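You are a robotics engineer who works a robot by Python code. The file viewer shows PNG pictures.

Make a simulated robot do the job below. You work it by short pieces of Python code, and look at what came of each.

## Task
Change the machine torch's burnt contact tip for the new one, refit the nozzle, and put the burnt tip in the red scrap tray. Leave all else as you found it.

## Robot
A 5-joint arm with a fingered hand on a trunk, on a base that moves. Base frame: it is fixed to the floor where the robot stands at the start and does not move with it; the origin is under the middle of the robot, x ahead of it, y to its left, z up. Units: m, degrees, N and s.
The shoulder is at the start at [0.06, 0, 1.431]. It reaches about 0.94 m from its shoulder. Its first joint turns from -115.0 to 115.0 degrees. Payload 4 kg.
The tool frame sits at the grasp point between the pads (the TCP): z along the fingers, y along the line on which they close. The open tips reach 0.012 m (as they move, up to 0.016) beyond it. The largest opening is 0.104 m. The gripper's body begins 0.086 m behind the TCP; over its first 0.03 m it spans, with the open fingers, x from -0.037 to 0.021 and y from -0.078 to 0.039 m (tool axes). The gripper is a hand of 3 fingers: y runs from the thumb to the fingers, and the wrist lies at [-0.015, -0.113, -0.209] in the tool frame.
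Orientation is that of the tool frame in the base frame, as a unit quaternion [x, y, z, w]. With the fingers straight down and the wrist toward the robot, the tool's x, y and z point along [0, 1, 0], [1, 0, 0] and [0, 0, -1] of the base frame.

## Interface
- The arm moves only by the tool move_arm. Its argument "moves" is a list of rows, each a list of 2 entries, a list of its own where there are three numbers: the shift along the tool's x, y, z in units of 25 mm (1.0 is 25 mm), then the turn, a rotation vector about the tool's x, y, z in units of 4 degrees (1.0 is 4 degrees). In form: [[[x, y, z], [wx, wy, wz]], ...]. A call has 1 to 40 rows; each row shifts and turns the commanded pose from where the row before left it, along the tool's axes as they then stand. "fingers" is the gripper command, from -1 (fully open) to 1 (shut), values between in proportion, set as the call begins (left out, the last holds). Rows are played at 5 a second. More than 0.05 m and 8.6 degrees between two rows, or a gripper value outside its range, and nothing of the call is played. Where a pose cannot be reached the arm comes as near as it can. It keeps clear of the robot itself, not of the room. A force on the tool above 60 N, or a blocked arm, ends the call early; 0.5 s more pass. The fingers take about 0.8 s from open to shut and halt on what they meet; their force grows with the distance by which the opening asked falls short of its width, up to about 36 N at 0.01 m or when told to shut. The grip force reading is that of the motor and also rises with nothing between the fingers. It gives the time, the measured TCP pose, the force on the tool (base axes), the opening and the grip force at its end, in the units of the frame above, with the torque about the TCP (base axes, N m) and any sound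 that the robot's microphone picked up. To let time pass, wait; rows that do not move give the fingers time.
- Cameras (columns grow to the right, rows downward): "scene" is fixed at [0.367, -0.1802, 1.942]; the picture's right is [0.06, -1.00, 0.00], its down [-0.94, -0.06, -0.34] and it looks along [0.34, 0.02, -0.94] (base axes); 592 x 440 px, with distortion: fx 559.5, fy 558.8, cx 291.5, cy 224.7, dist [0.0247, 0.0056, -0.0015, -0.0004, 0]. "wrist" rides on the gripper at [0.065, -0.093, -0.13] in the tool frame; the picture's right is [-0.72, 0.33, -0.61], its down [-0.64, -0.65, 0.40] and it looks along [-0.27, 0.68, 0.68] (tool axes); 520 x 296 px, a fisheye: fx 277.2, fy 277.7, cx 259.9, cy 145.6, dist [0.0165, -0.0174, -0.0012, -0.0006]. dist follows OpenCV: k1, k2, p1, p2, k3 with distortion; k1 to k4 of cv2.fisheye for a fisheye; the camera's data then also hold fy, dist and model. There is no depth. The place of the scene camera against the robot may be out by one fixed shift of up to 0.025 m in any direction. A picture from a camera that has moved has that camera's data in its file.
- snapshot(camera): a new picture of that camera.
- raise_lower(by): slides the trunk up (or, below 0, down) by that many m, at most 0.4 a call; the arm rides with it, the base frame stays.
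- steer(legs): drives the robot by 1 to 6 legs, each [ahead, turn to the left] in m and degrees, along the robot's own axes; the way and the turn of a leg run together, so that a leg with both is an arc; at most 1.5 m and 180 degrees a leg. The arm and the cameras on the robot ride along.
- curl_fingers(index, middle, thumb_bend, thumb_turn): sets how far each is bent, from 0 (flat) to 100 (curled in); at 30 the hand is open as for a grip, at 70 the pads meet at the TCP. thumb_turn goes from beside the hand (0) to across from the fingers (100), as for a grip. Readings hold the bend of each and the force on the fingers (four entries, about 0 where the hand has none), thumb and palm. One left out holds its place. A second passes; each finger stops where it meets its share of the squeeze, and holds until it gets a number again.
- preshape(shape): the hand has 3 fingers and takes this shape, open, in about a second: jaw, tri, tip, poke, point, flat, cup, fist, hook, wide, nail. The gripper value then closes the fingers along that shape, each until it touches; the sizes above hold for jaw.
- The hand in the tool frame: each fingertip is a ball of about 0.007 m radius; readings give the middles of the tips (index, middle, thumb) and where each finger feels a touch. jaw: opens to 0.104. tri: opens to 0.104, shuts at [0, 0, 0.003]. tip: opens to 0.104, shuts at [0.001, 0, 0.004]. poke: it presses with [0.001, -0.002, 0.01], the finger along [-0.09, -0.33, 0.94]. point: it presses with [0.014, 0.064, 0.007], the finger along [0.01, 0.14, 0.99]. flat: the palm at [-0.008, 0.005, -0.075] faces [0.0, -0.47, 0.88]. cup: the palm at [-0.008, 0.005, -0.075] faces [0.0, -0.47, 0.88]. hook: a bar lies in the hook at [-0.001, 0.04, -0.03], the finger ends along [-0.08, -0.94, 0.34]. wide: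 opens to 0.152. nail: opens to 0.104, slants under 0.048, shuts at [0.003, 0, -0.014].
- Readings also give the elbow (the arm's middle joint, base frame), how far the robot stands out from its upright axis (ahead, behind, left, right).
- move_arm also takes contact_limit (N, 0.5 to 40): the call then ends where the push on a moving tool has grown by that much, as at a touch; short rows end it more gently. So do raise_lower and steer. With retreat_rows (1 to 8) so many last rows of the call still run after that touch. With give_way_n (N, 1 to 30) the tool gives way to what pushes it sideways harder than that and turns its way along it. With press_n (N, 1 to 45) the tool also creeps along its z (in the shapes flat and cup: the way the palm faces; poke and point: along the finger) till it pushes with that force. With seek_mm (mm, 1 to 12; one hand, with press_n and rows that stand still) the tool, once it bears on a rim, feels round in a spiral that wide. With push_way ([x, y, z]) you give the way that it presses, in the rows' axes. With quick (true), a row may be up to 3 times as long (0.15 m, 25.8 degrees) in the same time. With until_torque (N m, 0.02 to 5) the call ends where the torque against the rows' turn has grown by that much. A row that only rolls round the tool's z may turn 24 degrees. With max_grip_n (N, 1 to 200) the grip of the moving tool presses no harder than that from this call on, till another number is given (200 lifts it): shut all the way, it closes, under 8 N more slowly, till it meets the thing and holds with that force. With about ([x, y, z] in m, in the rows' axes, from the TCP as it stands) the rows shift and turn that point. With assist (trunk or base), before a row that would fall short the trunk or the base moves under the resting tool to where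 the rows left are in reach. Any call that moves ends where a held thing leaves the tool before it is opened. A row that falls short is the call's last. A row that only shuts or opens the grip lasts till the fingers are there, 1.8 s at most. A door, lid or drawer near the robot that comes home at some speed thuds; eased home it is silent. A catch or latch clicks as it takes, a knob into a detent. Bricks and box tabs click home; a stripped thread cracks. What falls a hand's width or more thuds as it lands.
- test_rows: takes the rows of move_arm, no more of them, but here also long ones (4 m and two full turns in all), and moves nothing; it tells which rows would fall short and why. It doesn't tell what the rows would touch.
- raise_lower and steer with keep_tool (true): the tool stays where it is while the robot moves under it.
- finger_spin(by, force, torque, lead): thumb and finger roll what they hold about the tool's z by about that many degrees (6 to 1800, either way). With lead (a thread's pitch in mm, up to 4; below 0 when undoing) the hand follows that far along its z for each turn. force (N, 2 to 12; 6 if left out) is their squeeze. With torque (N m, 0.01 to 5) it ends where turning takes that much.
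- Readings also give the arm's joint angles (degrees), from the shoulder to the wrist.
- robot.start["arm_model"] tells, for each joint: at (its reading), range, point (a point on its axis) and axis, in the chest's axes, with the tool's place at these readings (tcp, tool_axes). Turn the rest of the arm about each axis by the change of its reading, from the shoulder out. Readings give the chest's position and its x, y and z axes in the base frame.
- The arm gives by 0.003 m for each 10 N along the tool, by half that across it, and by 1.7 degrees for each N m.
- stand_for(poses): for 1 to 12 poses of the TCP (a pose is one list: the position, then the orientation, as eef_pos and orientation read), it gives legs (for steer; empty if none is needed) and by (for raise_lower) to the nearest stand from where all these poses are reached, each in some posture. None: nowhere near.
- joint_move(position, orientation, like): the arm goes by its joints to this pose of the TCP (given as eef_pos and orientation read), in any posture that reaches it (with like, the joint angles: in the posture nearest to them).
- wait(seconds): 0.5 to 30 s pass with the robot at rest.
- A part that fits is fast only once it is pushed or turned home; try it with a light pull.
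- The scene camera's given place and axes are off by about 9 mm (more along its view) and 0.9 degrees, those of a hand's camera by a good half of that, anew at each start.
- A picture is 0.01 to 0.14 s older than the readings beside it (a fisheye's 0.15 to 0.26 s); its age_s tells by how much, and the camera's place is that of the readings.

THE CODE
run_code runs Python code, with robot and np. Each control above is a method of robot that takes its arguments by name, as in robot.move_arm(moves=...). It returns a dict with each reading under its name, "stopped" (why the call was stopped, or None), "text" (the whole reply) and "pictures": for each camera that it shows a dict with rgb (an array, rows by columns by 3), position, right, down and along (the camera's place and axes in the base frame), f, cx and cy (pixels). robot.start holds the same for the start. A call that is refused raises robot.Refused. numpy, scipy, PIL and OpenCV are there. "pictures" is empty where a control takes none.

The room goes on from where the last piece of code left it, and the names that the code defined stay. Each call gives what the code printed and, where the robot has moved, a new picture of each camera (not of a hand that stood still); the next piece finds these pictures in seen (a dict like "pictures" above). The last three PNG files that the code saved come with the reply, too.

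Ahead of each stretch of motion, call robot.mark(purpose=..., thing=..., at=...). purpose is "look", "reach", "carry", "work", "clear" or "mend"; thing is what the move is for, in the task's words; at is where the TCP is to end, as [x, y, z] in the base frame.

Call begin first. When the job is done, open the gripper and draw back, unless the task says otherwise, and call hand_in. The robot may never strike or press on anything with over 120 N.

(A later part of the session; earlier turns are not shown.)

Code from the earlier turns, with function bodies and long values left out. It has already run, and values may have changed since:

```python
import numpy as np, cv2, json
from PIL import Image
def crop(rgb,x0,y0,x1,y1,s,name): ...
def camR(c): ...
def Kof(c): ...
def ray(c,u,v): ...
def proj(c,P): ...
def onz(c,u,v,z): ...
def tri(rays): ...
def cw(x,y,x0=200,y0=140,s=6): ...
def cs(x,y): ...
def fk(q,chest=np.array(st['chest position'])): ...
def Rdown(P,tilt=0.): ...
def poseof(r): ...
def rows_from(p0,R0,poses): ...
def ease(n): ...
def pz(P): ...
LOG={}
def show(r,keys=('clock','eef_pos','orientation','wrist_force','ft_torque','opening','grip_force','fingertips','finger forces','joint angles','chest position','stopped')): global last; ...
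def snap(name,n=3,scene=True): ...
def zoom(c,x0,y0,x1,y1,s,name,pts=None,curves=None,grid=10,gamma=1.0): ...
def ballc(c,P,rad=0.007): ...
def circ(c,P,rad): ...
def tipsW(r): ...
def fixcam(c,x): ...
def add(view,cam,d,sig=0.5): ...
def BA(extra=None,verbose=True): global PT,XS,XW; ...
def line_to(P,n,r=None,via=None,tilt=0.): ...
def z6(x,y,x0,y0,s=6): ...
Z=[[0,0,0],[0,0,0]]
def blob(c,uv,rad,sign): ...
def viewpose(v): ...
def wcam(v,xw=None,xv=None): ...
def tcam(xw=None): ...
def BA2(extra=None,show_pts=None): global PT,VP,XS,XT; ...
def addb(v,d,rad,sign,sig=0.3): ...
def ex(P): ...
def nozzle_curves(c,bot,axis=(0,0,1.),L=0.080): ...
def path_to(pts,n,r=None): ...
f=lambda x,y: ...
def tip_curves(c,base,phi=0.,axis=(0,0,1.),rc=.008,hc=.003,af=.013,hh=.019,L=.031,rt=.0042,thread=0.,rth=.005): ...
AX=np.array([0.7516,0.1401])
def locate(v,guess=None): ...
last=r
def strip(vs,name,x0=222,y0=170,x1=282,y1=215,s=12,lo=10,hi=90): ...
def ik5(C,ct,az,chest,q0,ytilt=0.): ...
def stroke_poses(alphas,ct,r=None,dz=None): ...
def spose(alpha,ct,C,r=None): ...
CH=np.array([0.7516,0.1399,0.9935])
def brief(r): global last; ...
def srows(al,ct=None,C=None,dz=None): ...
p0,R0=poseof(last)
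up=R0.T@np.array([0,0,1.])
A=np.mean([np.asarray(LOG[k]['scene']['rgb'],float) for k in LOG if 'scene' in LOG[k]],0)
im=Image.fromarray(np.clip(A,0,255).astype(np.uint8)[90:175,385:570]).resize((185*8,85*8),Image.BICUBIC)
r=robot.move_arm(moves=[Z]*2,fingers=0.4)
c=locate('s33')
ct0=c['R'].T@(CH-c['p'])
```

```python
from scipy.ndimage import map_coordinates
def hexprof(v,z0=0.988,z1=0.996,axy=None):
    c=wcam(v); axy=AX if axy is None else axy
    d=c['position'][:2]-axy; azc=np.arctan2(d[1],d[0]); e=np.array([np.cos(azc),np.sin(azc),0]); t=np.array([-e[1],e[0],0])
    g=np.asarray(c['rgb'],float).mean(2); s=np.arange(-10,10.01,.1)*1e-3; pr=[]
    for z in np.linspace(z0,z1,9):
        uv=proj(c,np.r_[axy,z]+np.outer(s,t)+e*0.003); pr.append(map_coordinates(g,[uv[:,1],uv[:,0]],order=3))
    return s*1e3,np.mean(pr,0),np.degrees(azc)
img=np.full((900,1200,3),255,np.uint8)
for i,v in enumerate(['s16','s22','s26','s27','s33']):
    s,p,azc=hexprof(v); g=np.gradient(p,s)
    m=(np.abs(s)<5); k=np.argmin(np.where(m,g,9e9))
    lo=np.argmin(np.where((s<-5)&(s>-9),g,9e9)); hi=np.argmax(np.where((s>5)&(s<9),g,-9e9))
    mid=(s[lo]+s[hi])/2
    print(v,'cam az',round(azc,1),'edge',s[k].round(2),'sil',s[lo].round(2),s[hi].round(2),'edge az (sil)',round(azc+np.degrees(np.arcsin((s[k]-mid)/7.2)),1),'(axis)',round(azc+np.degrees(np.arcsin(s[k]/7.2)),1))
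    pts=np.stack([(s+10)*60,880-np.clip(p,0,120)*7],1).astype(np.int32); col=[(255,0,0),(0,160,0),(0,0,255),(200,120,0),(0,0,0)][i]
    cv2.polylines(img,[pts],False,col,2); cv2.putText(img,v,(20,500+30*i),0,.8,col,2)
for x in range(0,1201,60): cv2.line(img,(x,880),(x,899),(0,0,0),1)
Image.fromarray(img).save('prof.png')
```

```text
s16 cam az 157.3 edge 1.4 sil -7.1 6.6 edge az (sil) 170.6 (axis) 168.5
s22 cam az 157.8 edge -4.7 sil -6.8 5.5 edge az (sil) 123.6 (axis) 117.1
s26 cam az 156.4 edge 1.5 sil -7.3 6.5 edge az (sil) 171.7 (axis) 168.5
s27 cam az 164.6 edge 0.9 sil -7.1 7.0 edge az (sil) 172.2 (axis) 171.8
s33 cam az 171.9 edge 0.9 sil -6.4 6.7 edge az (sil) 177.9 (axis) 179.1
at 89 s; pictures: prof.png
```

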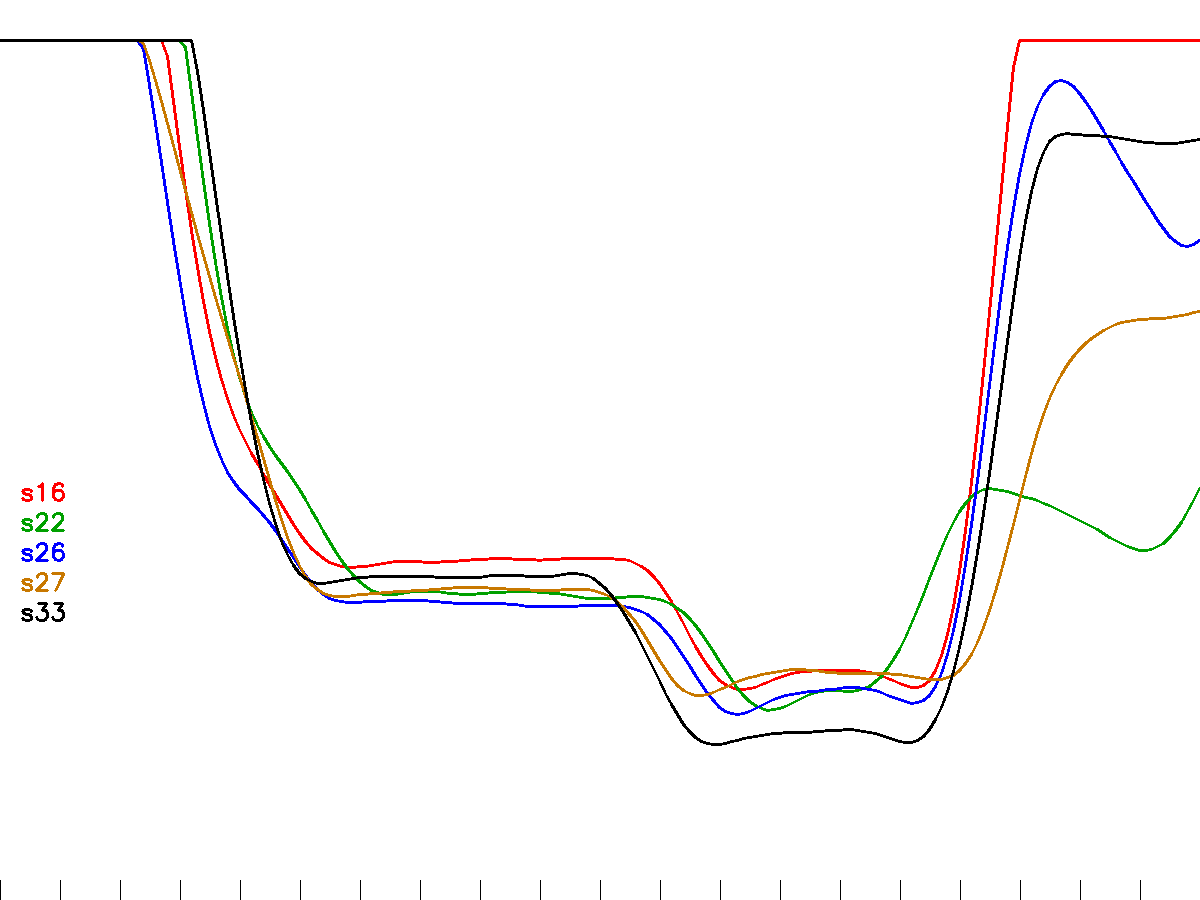

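```python
CJ=np.array([0.009,-0.0012,0.0035])
p0=c['p']; R0=c['R']
ps=[spose(a,ct0+(CJ-ct0)*t,CH) for a,t in ((30,0),(26,.12),(20,.35),(13,.6),(7,.8),(2,.95),(0,1))]
rows=rows_from(ps[0][0],ps[0][1],ps[1:])
robot.mark(purpose='work',thing='burnt contact tip',at=ps[-1][0].tolist())
r=robot.move_arm(moves=rows); brief(r)
o=snap('s34'); c=locate('s34'); print('axis in tool',(c['R'].T@(CH-c['p'])).round(4))
def hexang(v):
    s,p,azc=hexprof(v); g=np.gradient(p,s); k=np.argmin(np.where(np.abs(s)<4,g,9e9))
    lo=np.argmin(np.where((s<-5)&(s>-9),g,9e9)); hi=np.argmax(np.where((s>5)&(s<9),g,-9e9)); mid=(s[lo]+s[hi])/2
    print(v,'edge',s[k].round(2),'sil',s[lo].round(2),s[hi].round(2),'edge az',round(azc+np.degrees(np.arcsin(np.clip((s[k]-mid)/7.2,-1,1))),1))
hexang('s34')
zoom(c,190,140,310,240,11,'w.png',gamma=0.6,curves=tip_curves(c,[AX[0],AX[1],0.981],af=.012,hh=.02,phi=28))
```

```text
Traceback (most recent call last):
  File "code47", line 7, in <module>
    r=robot.move_arm(moves=rows); brief(r)
Refused: row 3 steps farther than a row can; nothing moved
at 89 s; pictures: scene, wrist
```

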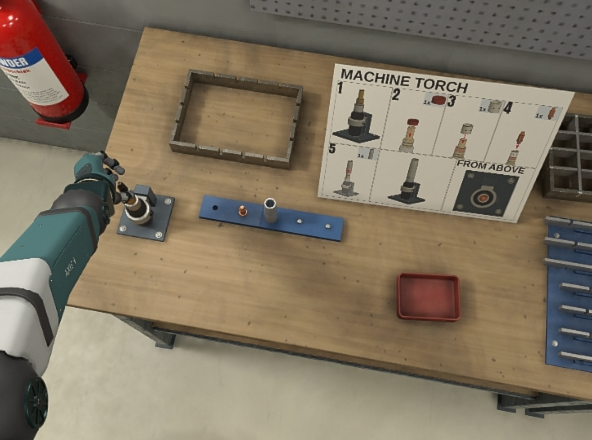

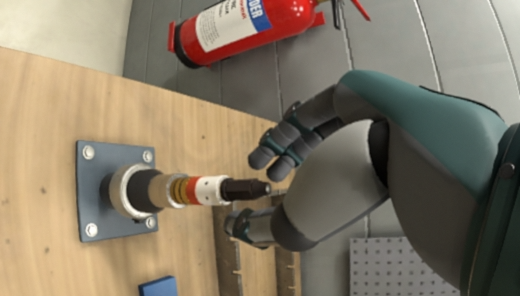

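```python
ps=[spose(30*(1-t),ct0+(CJ-ct0)*t,CH) for t in np.r_[0,ease(7)]]
rows=rows_from(ps[0][0],ps[0][1],ps[1:])
r=robot.move_arm(moves=rows); brief(r)
o=snap('s34'); c=locate('s34'); print('axis in tool',(c['R'].T@(CH-c['p'])).round(4))
def hexang(v):
    s,p,azc=hexprof(v); g=np.gradient(p,s); k=np.argmin(np.where(np.abs(s)<4,g,9e9))
    lo=np.argmin(np.where((s<-5)&(s>-9),g,9e9)); hi=np.argmax(np.where((s>5)&(s<9),g,-9e9)); mid=(s[lo]+s[hi])/2
    print(v,'edge',s[k].round(2),'sil',s[lo].round(2),s[hi].round(2),'edge az',round(azc+np.degrees(np.arcsin(np.clip((s[k]-mid)/7.2,-1,1))),1))
hexang('s34')
zoom(c,190,140,310,240,11,'w.png',gamma=0.6,curves=tip_curves(c,[AX[0],AX[1],0.981],af=.012,hh=.02,phi=28))
```

```text
91.1 F [-0.1, 0.3, -0.1] T [0.0, 0.01, 0.01] op 0.034 ff 0.0 0.0 0.1 tips [0.0061, 0.0231, 0.0044] [-0.0004, -0.0246, 0.003]  None
s34 ['b1', 'b2', 'b4', 'sp1', 'sp2', 'hole'] cost 1.8 TCP [0.7524 0.1319 1.0005] z [-3.0e-04 -8.9e-03 -1.0e+00]
axis in tool [0.0081 0.0007 0.0069]
s34 edge 2.2 sil -6.9 7.1 edge az 177.6
at 91 s; pictures: scene, wrist, w.png
```

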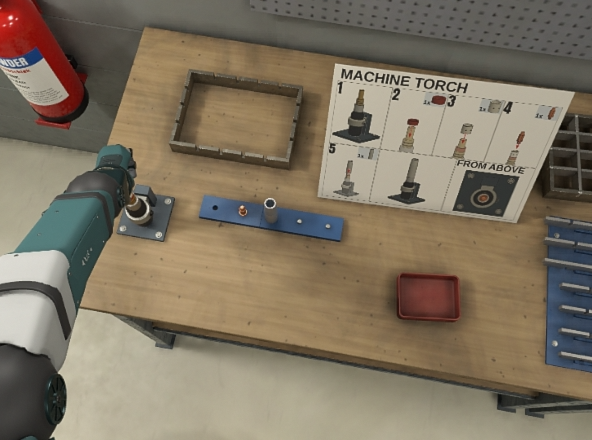

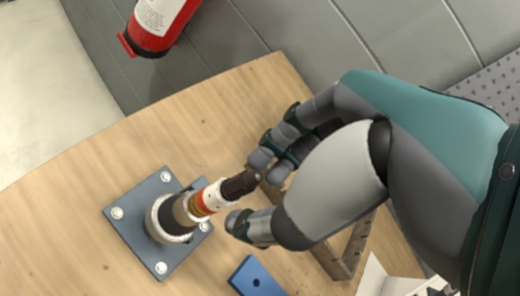

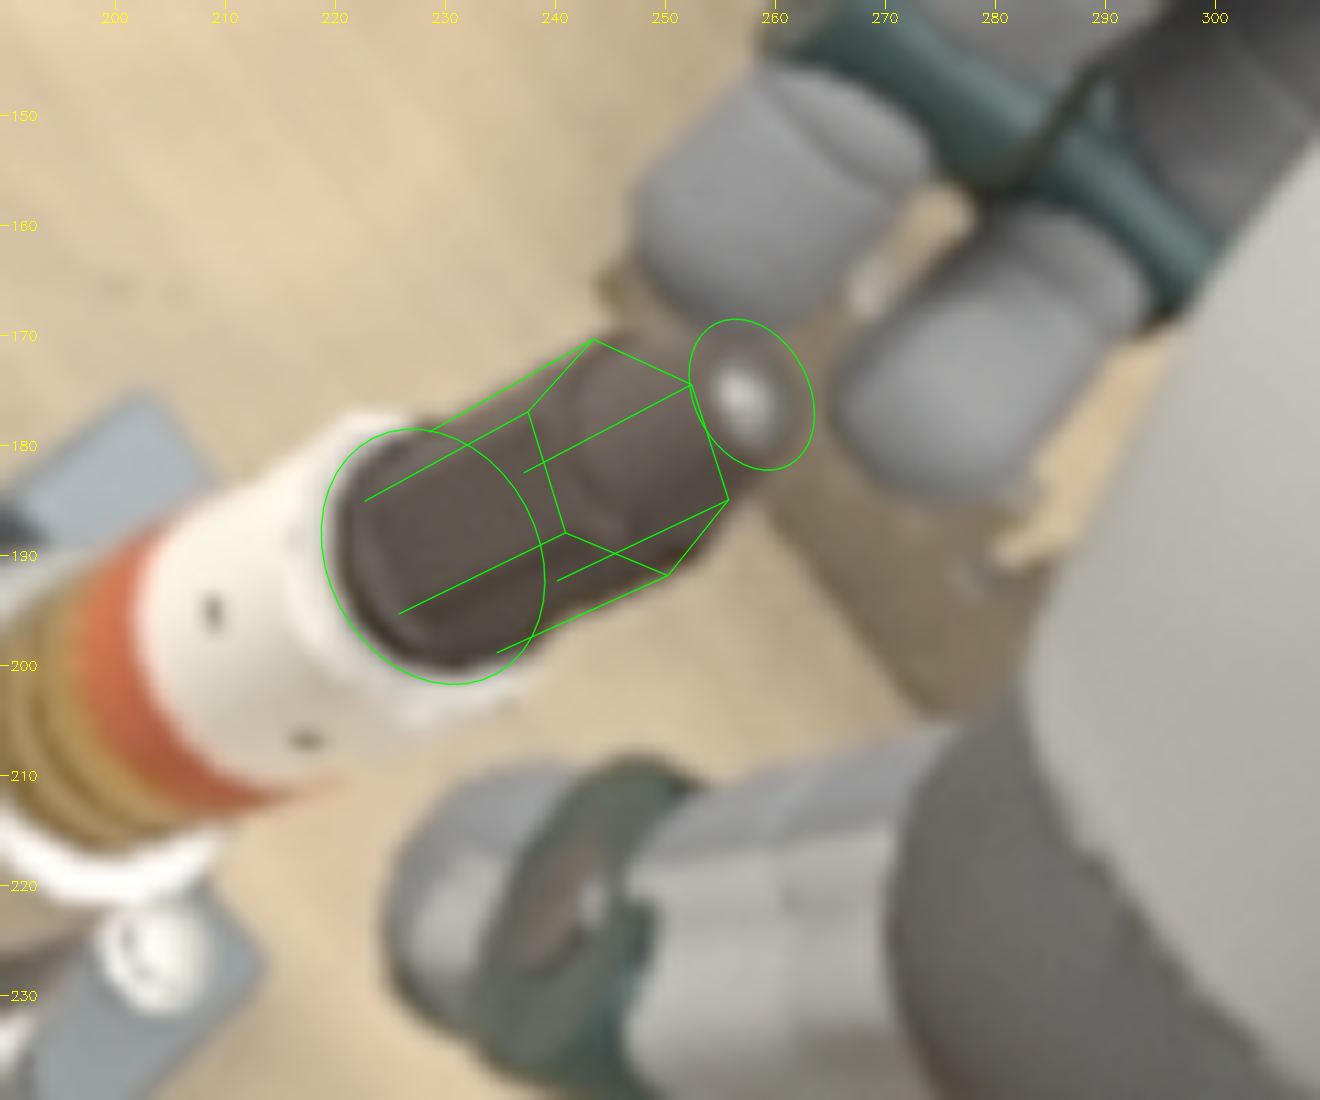

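```python
d=np.array([-0.0005,0.0017,0.0033])
r=robot.move_arm(moves=[[(d/.025).tolist(),[0,0,0]]]); brief(r)
r=robot.move_arm(moves=[Z]*7,fingers=1); show(r)
o=snap('s35'); c=locate('s35'); print('axis in tool',(c['R'].T@(CH-c['p'])).round(4))
zoom(c,190,140,310,240,11,'w.png',gamma=0.6,curves=tip_curves(c,[AX[0],AX[1],0.981],af=.012,hh=.021,phi=28))
```

```text
91.6 F [-0.5, -0.2, -0.5] T [0.03, -0.02, 0.0] op 0.034 ff 0.0 0.0 0.0 tips [0.0061, 0.0231, 0.0044] [-0.0004, -0.0246, 0.003]  None
clock: 94.7
eef_pos: [0.7561, 0.1288, 0.9958]
orientation: [0.643, 0.766, -0.003, 0.002]
wrist_force: [3.9, -8.4, 0.4]
mean force: [2.23, -2.5, -0.02]
ft_torque: [0.01, -0.06, -0.07]
opening: 0.0
grip_force: 36.4
shape: jaw
bend: [70.0, 73.0, 73.0, 100.0]
finger forces: [0.0, 0.0, 0.0, 0.0, 0.0, 0.0]
fingertips: [[0.0061, 0.0068, 0.0029], [-0.0108, -0.003, 0.0003], [-0.0001, 0.0044, -0.0031]]
joint angles: [-9.4, 61.1, 0.0, 73.6, 0.0, 8.3, -0.8]
elbow: [0.3695, 0.0495, 1.43]
joints allow a turn about the tool's z of: [0.0, 0.0]
trunk travel left (down, up): [-0.811, 0.179]
robot x, y, heading: [-0.0035, 0.0027, -0.0]
stands out: [0.801, 0.286, 0.326, 0.326]
chest position: [0.0014, -0.0008, 1.2975]
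chest axes: [[1.0, -0.0004, -0.0006], [0.0004, 1.0, 0.0009], [0.0006, -0.0009, 1.0]]
  z axis [-8.0e-04 -7.2e-03 -1.0e+00] stopped None
s35 ['b1', 'b2', 'b4', 'sp1', 'sp2', 'hole'] cost 1.7 TCP [0.7556 0.1282 0.9963] z [ 6.0e-04 -5.2e-03 -1.0e+00]
axis in tool [ 0.0123 -0.0019  0.0027]
at 95 s; pictures: scene, wrist, w.png
```

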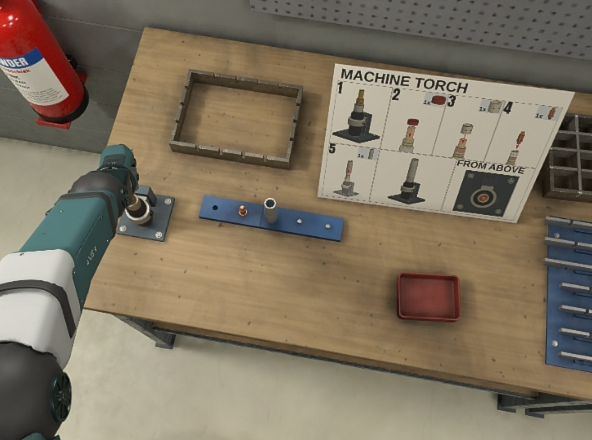

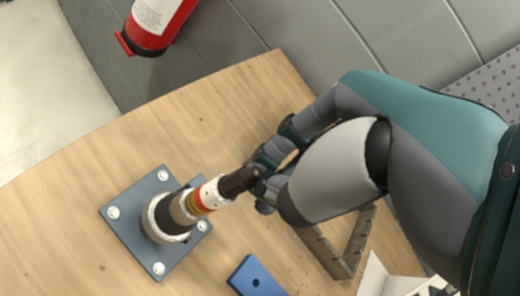

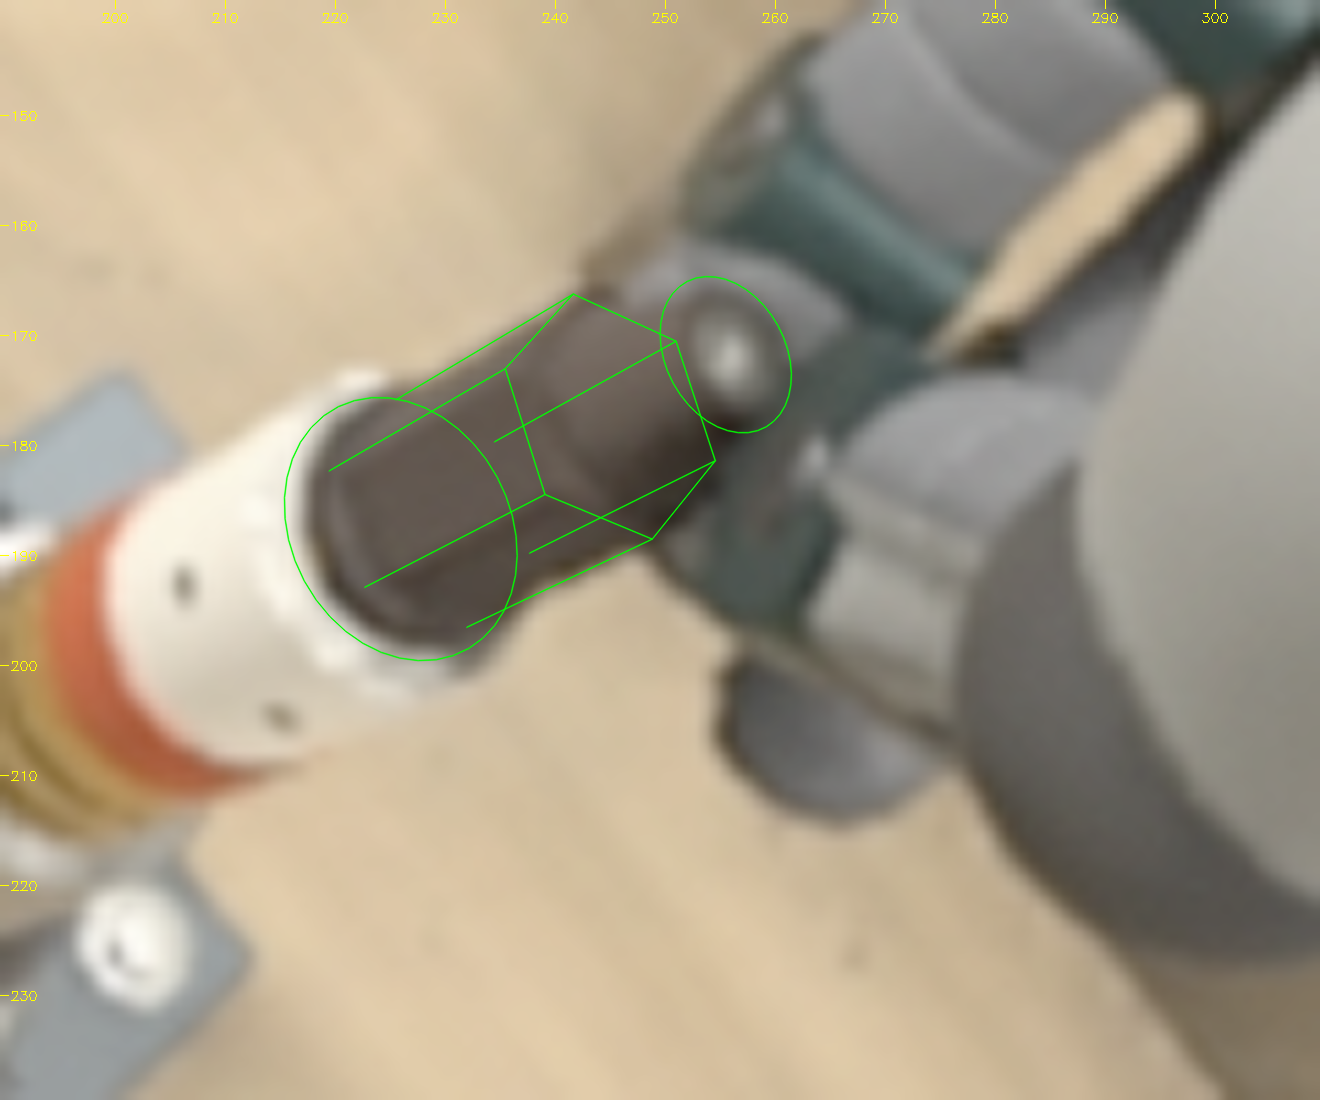

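```python
hexang('s35'); strip(['s34','s35'],'w2.png',x0=208,y0=160,x1=268,y1=205)
for v in ('s34','s35'):
    s,p,azc=hexprof(v); print(v,p[30:171:5].round(0))
```

```text
s35 edge 2.2 sil -7.0 7.2 edge az 178.7
s34 [120.  87.  68.  63.  61.  53.  45.  42.  42.  43.  42.  42.  42.  42.
  42.  42.  42.  41.  37.  31.  28.  29.  32.  33.  32.  31.  32.  46.
  80.]
s35 [120.  89.  70.  65.  61.  53.  45.  43.  44.  44.  44.  44.  44.  44.
  45.  44.  44.  44.  39.  32.  30.  31.  33.  34.  33.  31.  33.  47.
  77.]
at 95 s; pictures: w2.png
```

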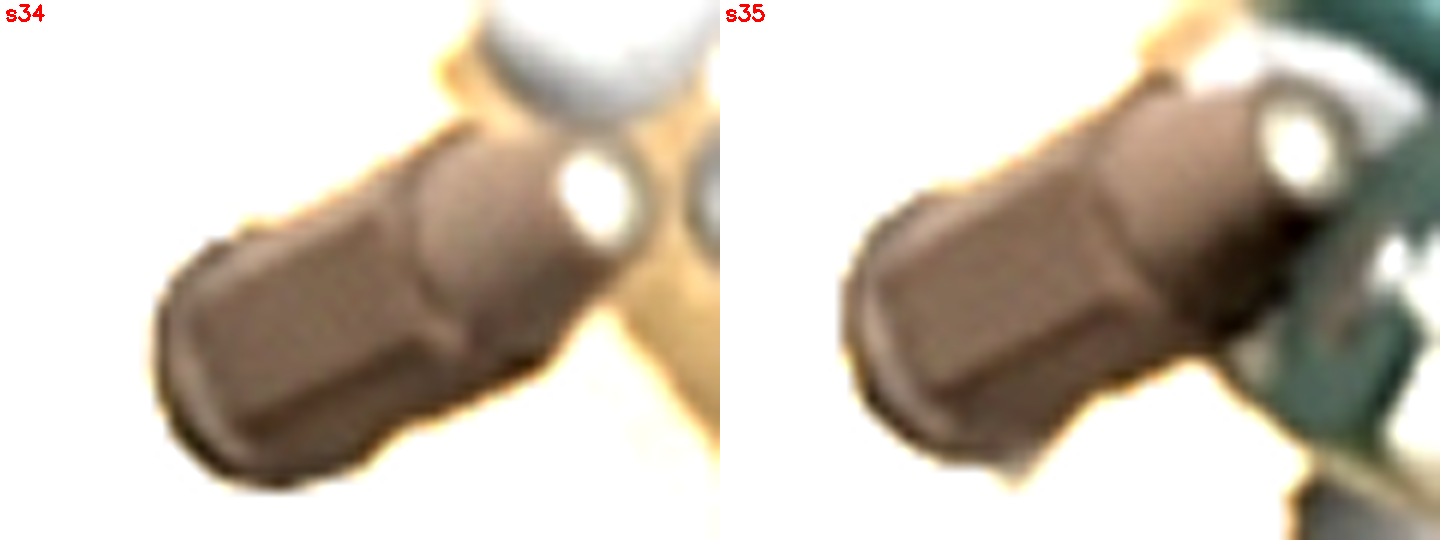

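```python
r=robot.move_arm(moves=[Z]*2,fingers=0.4); brief(r)
o=snap('s36'); c=locate('s36'); hexang('s36')
CH=np.array([0.7516,0.1399,0.995])
ct0=c['R'].T@(CH-c['p']); print('axis in tool',ct0.round(4))
CJ=np.array([0.0038,-0.0012,0.0035])
ps=[spose(-30*t,ct0+(CJ-ct0)*t,CH) for t in np.r_[0,ease(7)]]
robot.mark(purpose='work',thing='burnt contact tip',at=ps[-1][0].tolist())
r=robot.move_arm(moves=rows_from(ps[0][0],ps[0][1],ps[1:])); brief(r)
o=snap('s37'); c=locate('s37'); print('axis in tool',(c['R'].T@(CH-c['p'])).round(4))
zoom(c,190,140,310,240,11,'w.png',gamma=0.6,curves=tip_curves(c,[AX[0],AX[1],0.981],af=.012,hh=.021,phi=28))
```

```text
96.8 F [0.89, -1.73, -0.12] T [0.02, 0.0, 0.02] op 0.0298 ff 0.0 0.0 0.0 tips [0.0059, 0.0216, 0.0037] [0.0003, -0.0235, 0.0023]  None
s36 ['b1', 'b2', 'b4', 'sp1', 'sp2', 'hole'] cost 1.2 TCP [0.7549 0.129  0.9975] z [ 8.e-04 -8.e-03 -1.e+00]
s36 edge 2.0 sil -7.3 6.9 edge az 179.1
axis in tool [ 0.0113 -0.0013  0.0024]
98.7 F [-0.1, 0.2, -0.4] T [-0.01, -0.03, 0.02] op 0.0298 ff 0.1 0.0 0.1 tips [0.0059, 0.0216, 0.0037] [0.0003, -0.0235, 0.0023]  None
s37 ['b1', 'b4', 'sp1', 'hole'] cost 6.0 TCP [0.7502 0.1363 0.9962] z [ 0.1313  0.3817 -0.9149]
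axis in tool [0.003  0.0001 0.0027]
at 99 s; pictures: scene, wrist, w.png
```

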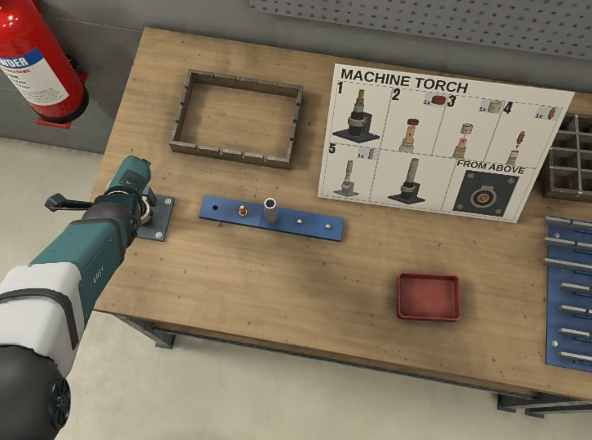

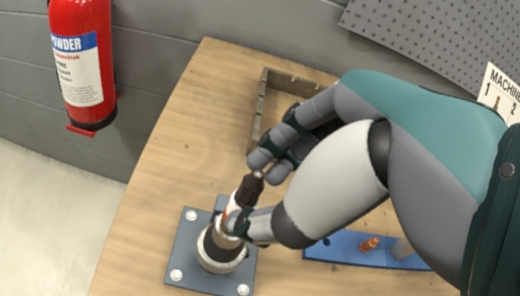

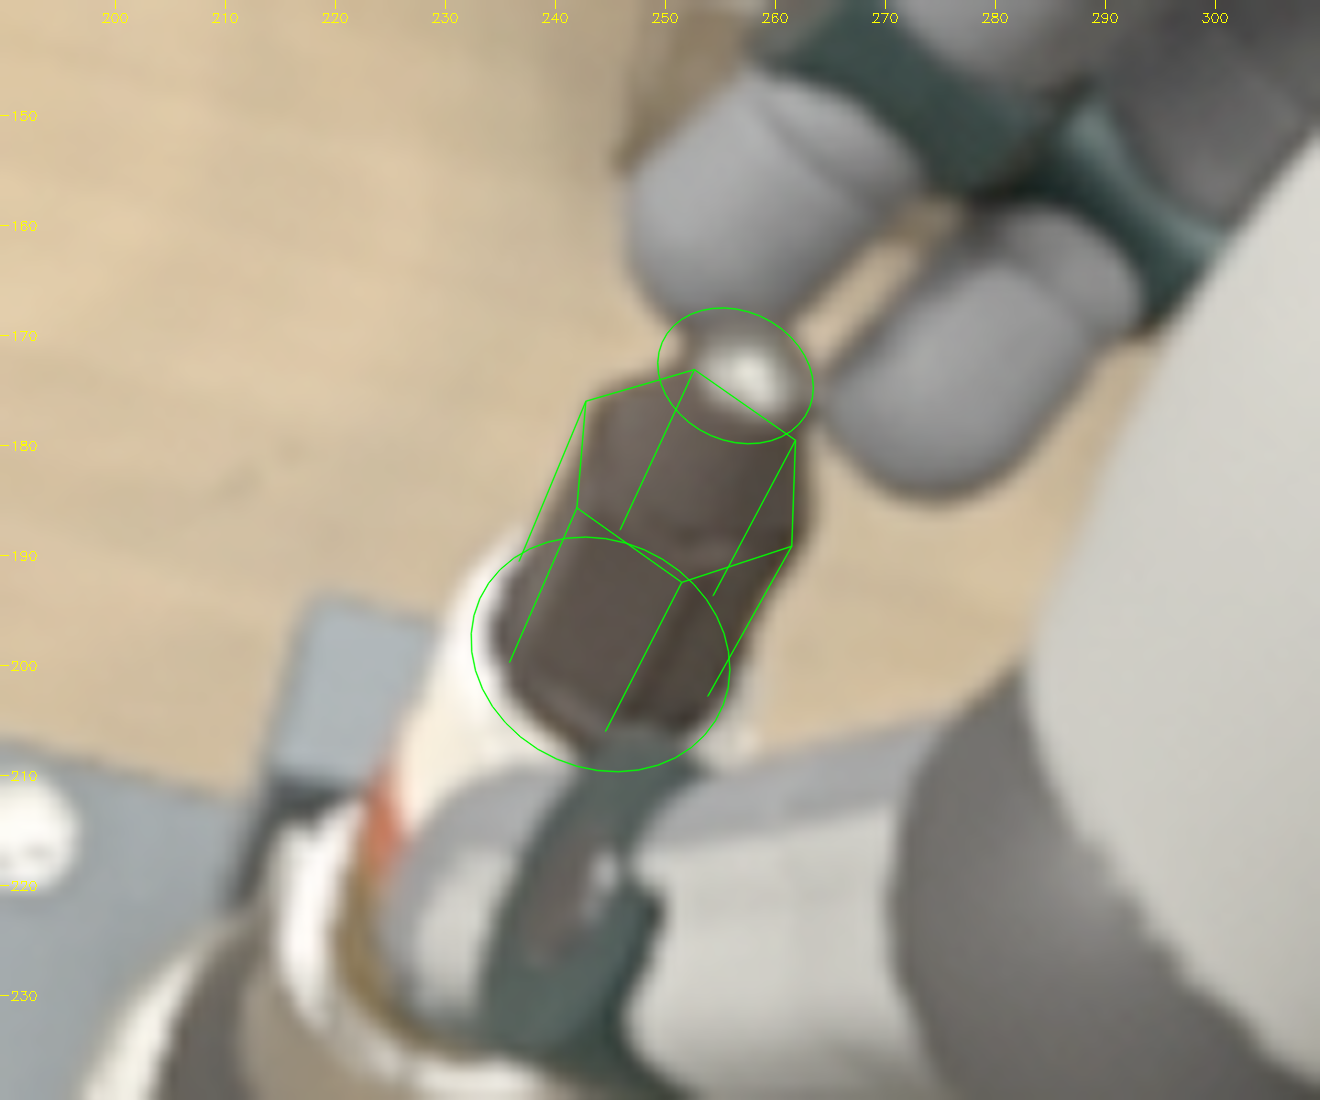

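```python
def hdirs(r=None):
    p0,R0=poseof(r or last); yh=R0[:,1].copy(); yh[2]=0; yh/=np.linalg.norm(yh); xh=np.array([-yh[1],yh[0],0])
    return R0.T@xh,R0.T@yh,R0.T@np.array([0,0,1.])
dx,dy,up=hdirs()
r=robot.move_arm(moves=[[((-0.0016*dx+0.001*dy+0.0005*up)/.025).tolist(),[0,0,0]]]); brief(r)
o=snap('s38',scene=False); c=locate('s38'); a=c['R'].T@(CH-c['p']); print('axis in tool',a.round(4),'h',a@dx)
if 0.0042<a@dx<0.0065:
    r=robot.move_arm(moves=[Z]*7,fingers=1); show(r)
    o=snap('s39',scene=False); c=locate('s39'); a=c['R'].T@(CH-c['p']); print('axis in tool',a.round(4),'h',a@dx)
zoom(c,190,140,310,240,11,'w.png',gamma=0.6,curves=tip_curves(c,[AX[0],AX[1],0.981],af=.012,hh=.021,phi=28))
```

```text
99.2 F [-0.4, -0.5, -0.3] T [-0.02, -0.02, -0.02] op 0.0298 ff 0.1 0.0 0.1 tips [0.0059, 0.0216, 0.0037] [0.0003, -0.0235, 0.0023]  None
s38 ['b1', 'b4', 'sp1', 'hole'] cost 7.0 TCP [0.75   0.1365 0.996 ] z [ 0.1334  0.3828 -0.9142]
axis in tool [0.003  0.0004 0.0024] h 0.003703674704357142
at 99 s; pictures: scene, wrist, w.png
```

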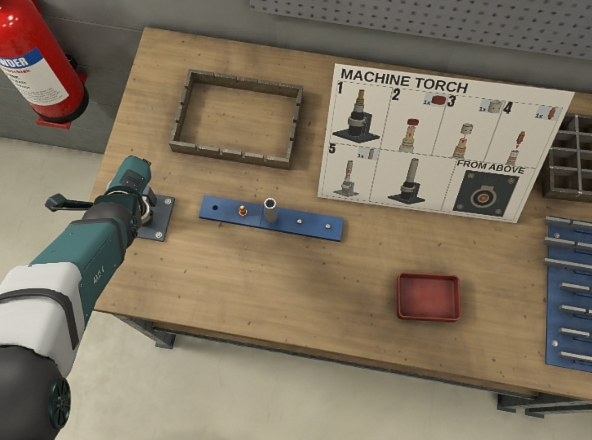

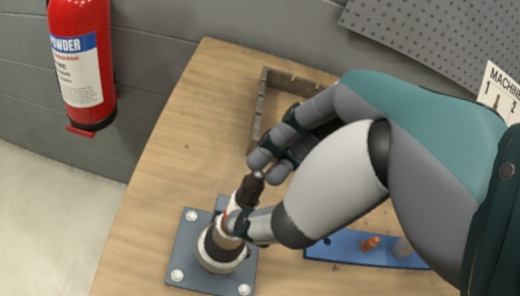

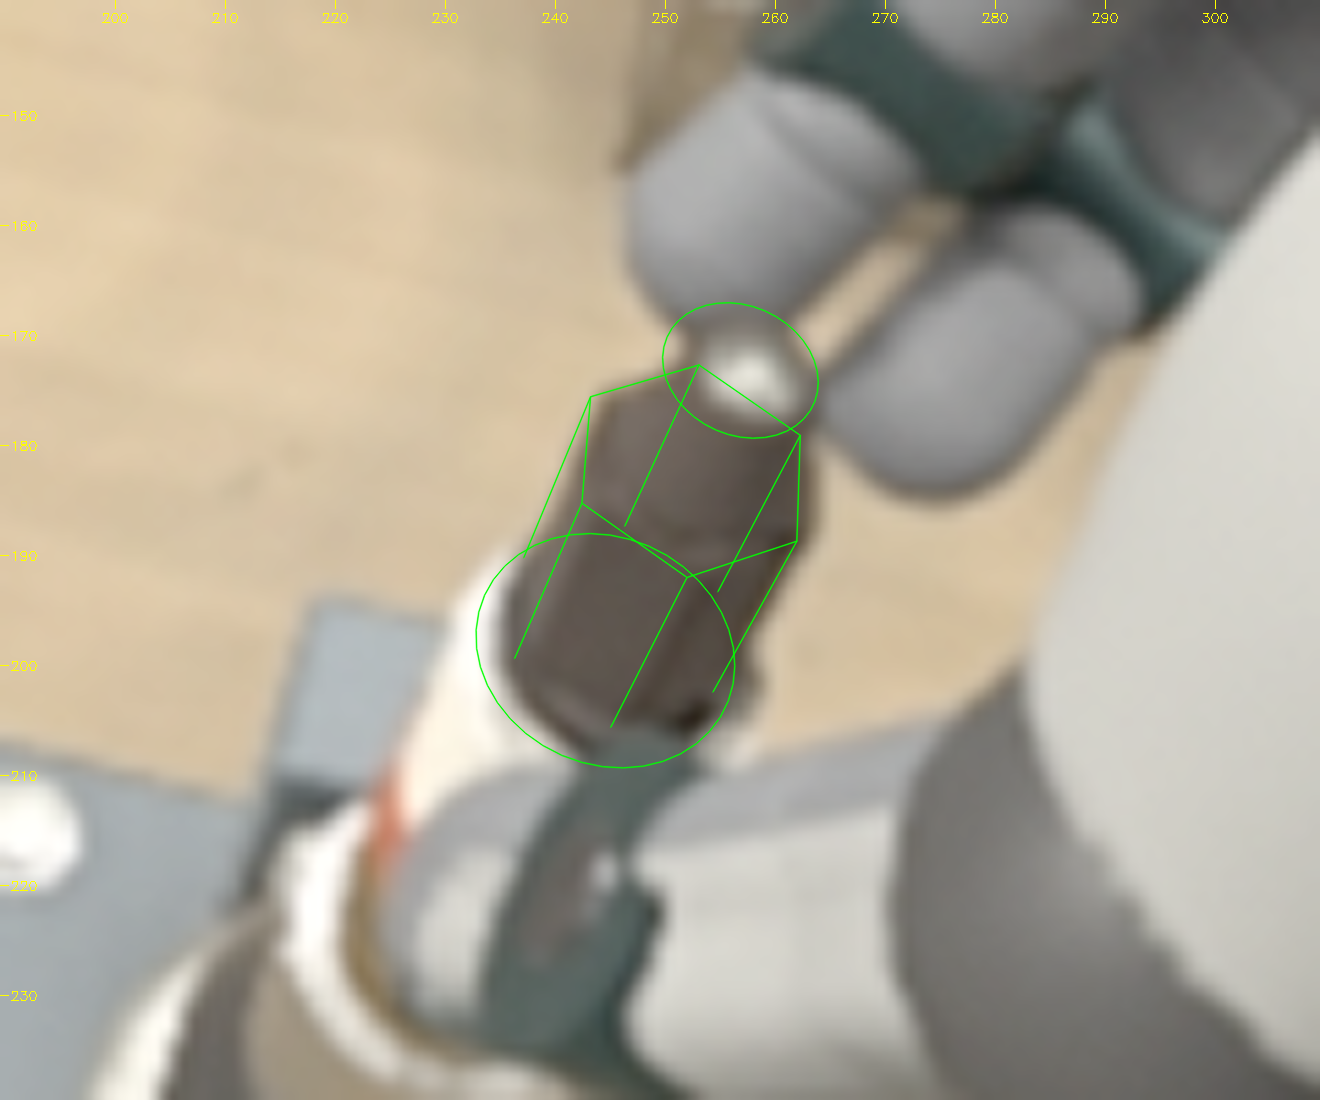

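```python
print(LOG['s37']['r']['eef_pos'],LOG['s37']['r']['joint angles'],last['eef_pos'],last['joint angles'])
r=robot.move_arm(moves=[[((-0.0012*dx+0.0005*dy)/.025).tolist(),[0,0,0]],Z]); brief(r); print(r['eef_pos'],r['joint angles'])
o=snap('s39',scene=False); c=locate('s39'); a=c['R'].T@(CH-c['p']); print('axis in tool',a.round(4),'h',a@dx)
if 0.0044<a@dx<0.0065:
    r=robot.move_arm(moves=[Z]*7,fingers=1); show(r)
    o=snap('s40',scene=False); c=locate('s40'); a=c['R'].T@(CH-c['p']); print('axis in tool',a.round(4),'h',a@dx)
zoom(c,190,140,310,240,11,'w.png',gamma=0.6,curves=tip_curves(c,[AX[0],AX[1],0.981],af=.012,hh=.021,phi=28))
```

```text
[0.7513, 0.1374, 0.9954] [-8.5, 59.3, 0.0, 82.9, 0.0, -5.0, 36.6] [0.7508, 0.1367, 0.9954] [-8.5, 59.2, 0.0, 83.0, 0.0, -5.0, 36.4]
99.7 F [0.5, -0.1, 0.1] T [-0.02, 0.0, 0.0] op 0.0298 ff 0.0 0.0 0.1 tips [0.0059, 0.0216, 0.0037] [0.0003, -0.0235, 0.0023]  None
[0.7499, 0.1346, 0.9946] [-8.3, 59.2, 0.0, 83.0, 0.0, -5.0, 36.3]
s39 ['b1', 'b2', 'b4', 'sp1', 'hole'] cost 9.1 TCP [0.7502 0.1352 0.9957] z [ 0.1334  0.3816 -0.9146]
axis in tool [ 0.0042 -0.0003  0.0027] h 0.004910994685877563
clock: 102.2
eef_pos: [0.7502, 0.1333, 0.9952]
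orientation: [0.802, 0.561, 0.166, -0.119]
wrist_force: [0.2, -7.5, 0.2]
mean force: [-0.18, -0.72, 0.16]
ft_torque: [0.0, -0.02, -0.01]
opening: 0.0041
grip_force: 21.5
shape: jaw
bend: [68.0, 72.0, 67.0, 100.0]
finger forces: [15.4, 0.1, 0.0, 0.1, 15.4, 0.0]
fingertips: [[0.0052, 0.0088, 0.0034], [-0.0098, 0.0001, 0.0004], [-0.0019, -0.0077, 0.0007]]
touch: [[0.0047, 0.0048, 0.0038], -, [0.0, -0.004, 0.0019]]
joint angles: [-8.2, 59.2, 0.0, 83.2, 0.0, -5.1, 36.3]
elbow: [0.3654, 0.0403, 1.4417]
joints allow a turn about the tool's z of: [0.0, 0.0]
trunk travel left (down, up): [-0.811, 0.179]
robot x, y, heading: [-0.0035, 0.0027, -0.0]
stands out: [0.788, 0.286, 0.326, 0.326]
chest position: [-0.0003, -0.0014, 1.297]
chest axes: [[1.0, -0.0005, -0.0002], [0.0005, 1.0, 0.0004], [0.0002, -0.0004, 1.0]]
  z axis [ 0.1328  0.3773 -0.9165] stopped None
s40 ['b1', 'b2', 'b4', 'sp1', 'hole'] cost 1.7 TCP [0.7502 0.1333 0.9962] z [ 0.1323  0.3804 -0.9153]
axis in tool [ 0.0057 -0.0009  0.0038] h 0.006731001113820937
at 102 s; pictures: scene, wrist, w.png
```

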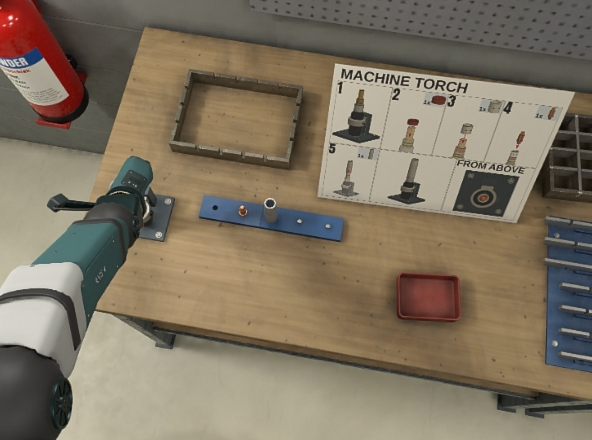

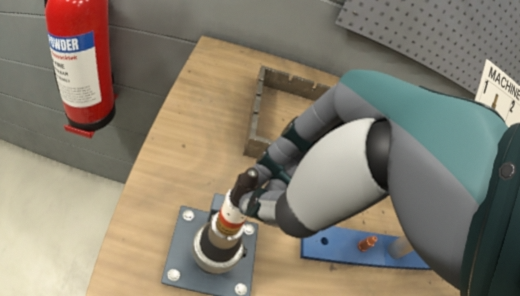

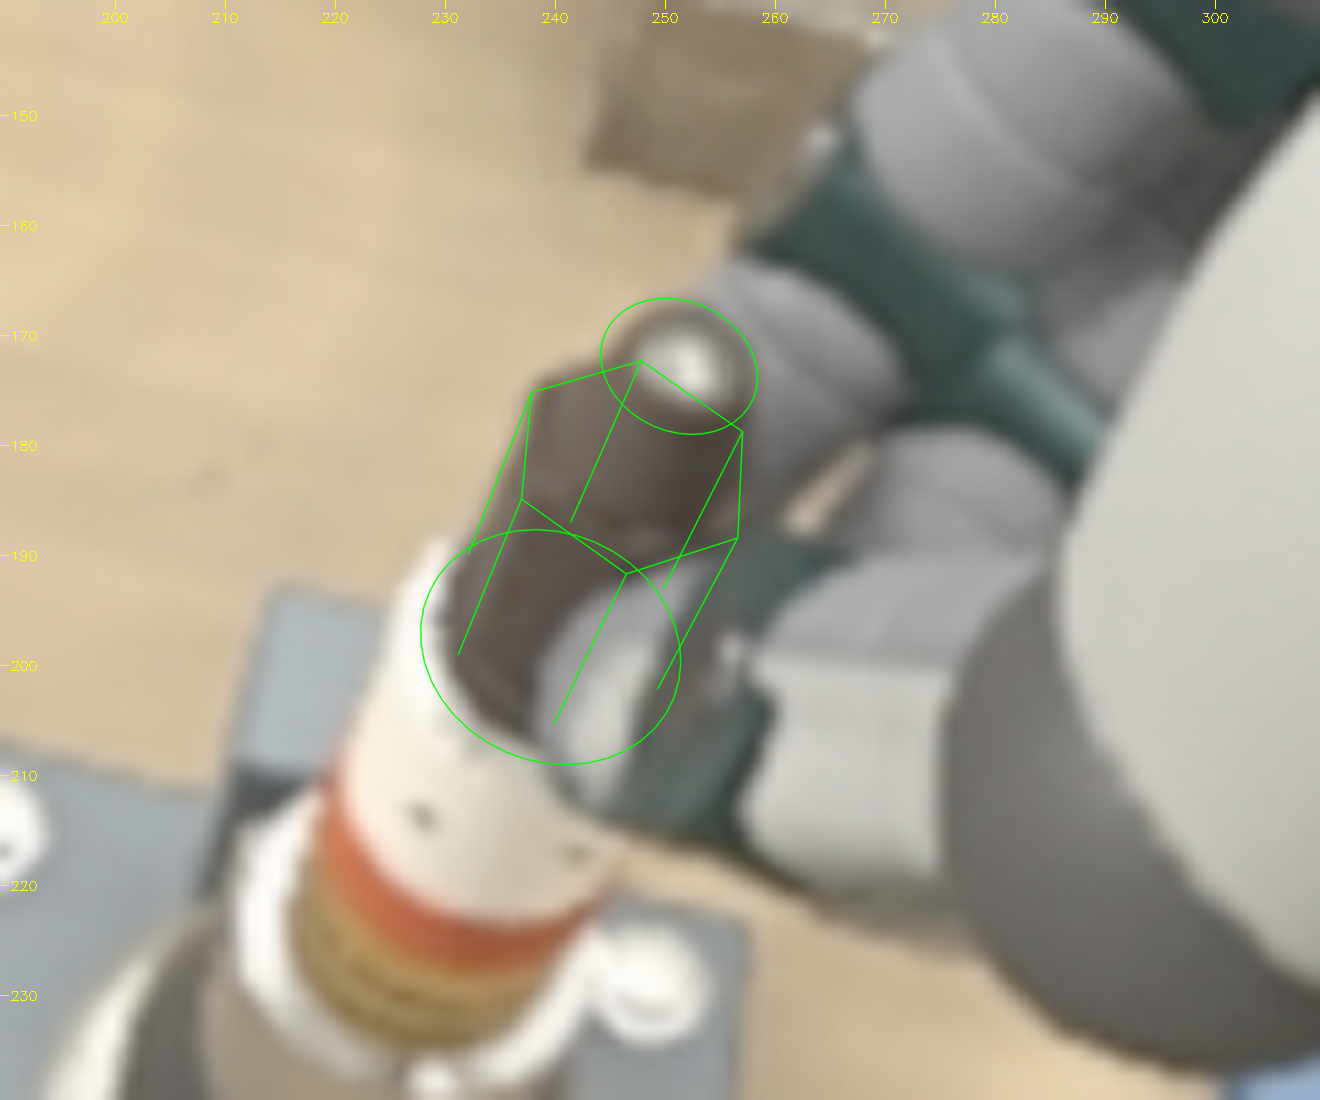

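```python
r=robot.move_arm(moves=[Z]*2,fingers=0.4); brief(r)
o=snap('s41',scene=False); c=locate('s41')
ct0=c['R'].T@(CH-c['p']); print('axis in tool',ct0.round(4))
zoom(c,190,140,310,240,11,'w.png',gamma=0.6,curves=tip_curves(c,[AX[0],AX[1],0.981],af=.012,hh=.021,phi=28))
hexang('s39');hexang('s41')
for v in ('s39','s41'):
    s,p,azc=hexprof(v,0.99,0.997); print(v,round(azc,1),p[30:171:5].round(0))
strip(['s39','s41'],'w2.png',x0=220,y0=163,x1=280,y1=210)
```

```text
104.4 F [-0.04, -1.87, -0.24] T [0.02, -0.01, -0.02] op 0.0327 ff 0.0 0.0 0.0 tips [0.0063, 0.0227, 0.0047] [-0.0002, -0.0236, 0.0031]  None
s41 ['b1', 'b2', 'b4', 'sp1', 'hole'] cost 6.0 TCP [0.75   0.132  0.9952] z [ 0.1347  0.3781 -0.9159]
axis in tool [ 0.0072 -0.0012  0.0033]
s39 edge -3.9 sil -6.6 7.6 edge az 122.2
s41 edge 2.2 sil -7.0 7.2 edge az 178.3
s39 159.8 [148. 119.  85.  66.  63.  61.  52.  43.  39.  39.  39.  39.  39.  39.
  39.  39.  39.  39.  38.  35.  29.  26.  29.  32.  33.  32.  30.  33.
  54.]
s41 161.3 [139.  99.  74.  65.  62.  54.  46.  43.  44.  44.  44.  44.  43.  43.
  43.  43.  43.  43.  39.  32.  30.  32.  34.  35.  34.  32.  33.  52.
  93.]
at 104 s; pictures: scene, wrist, w.png, w2.png
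```

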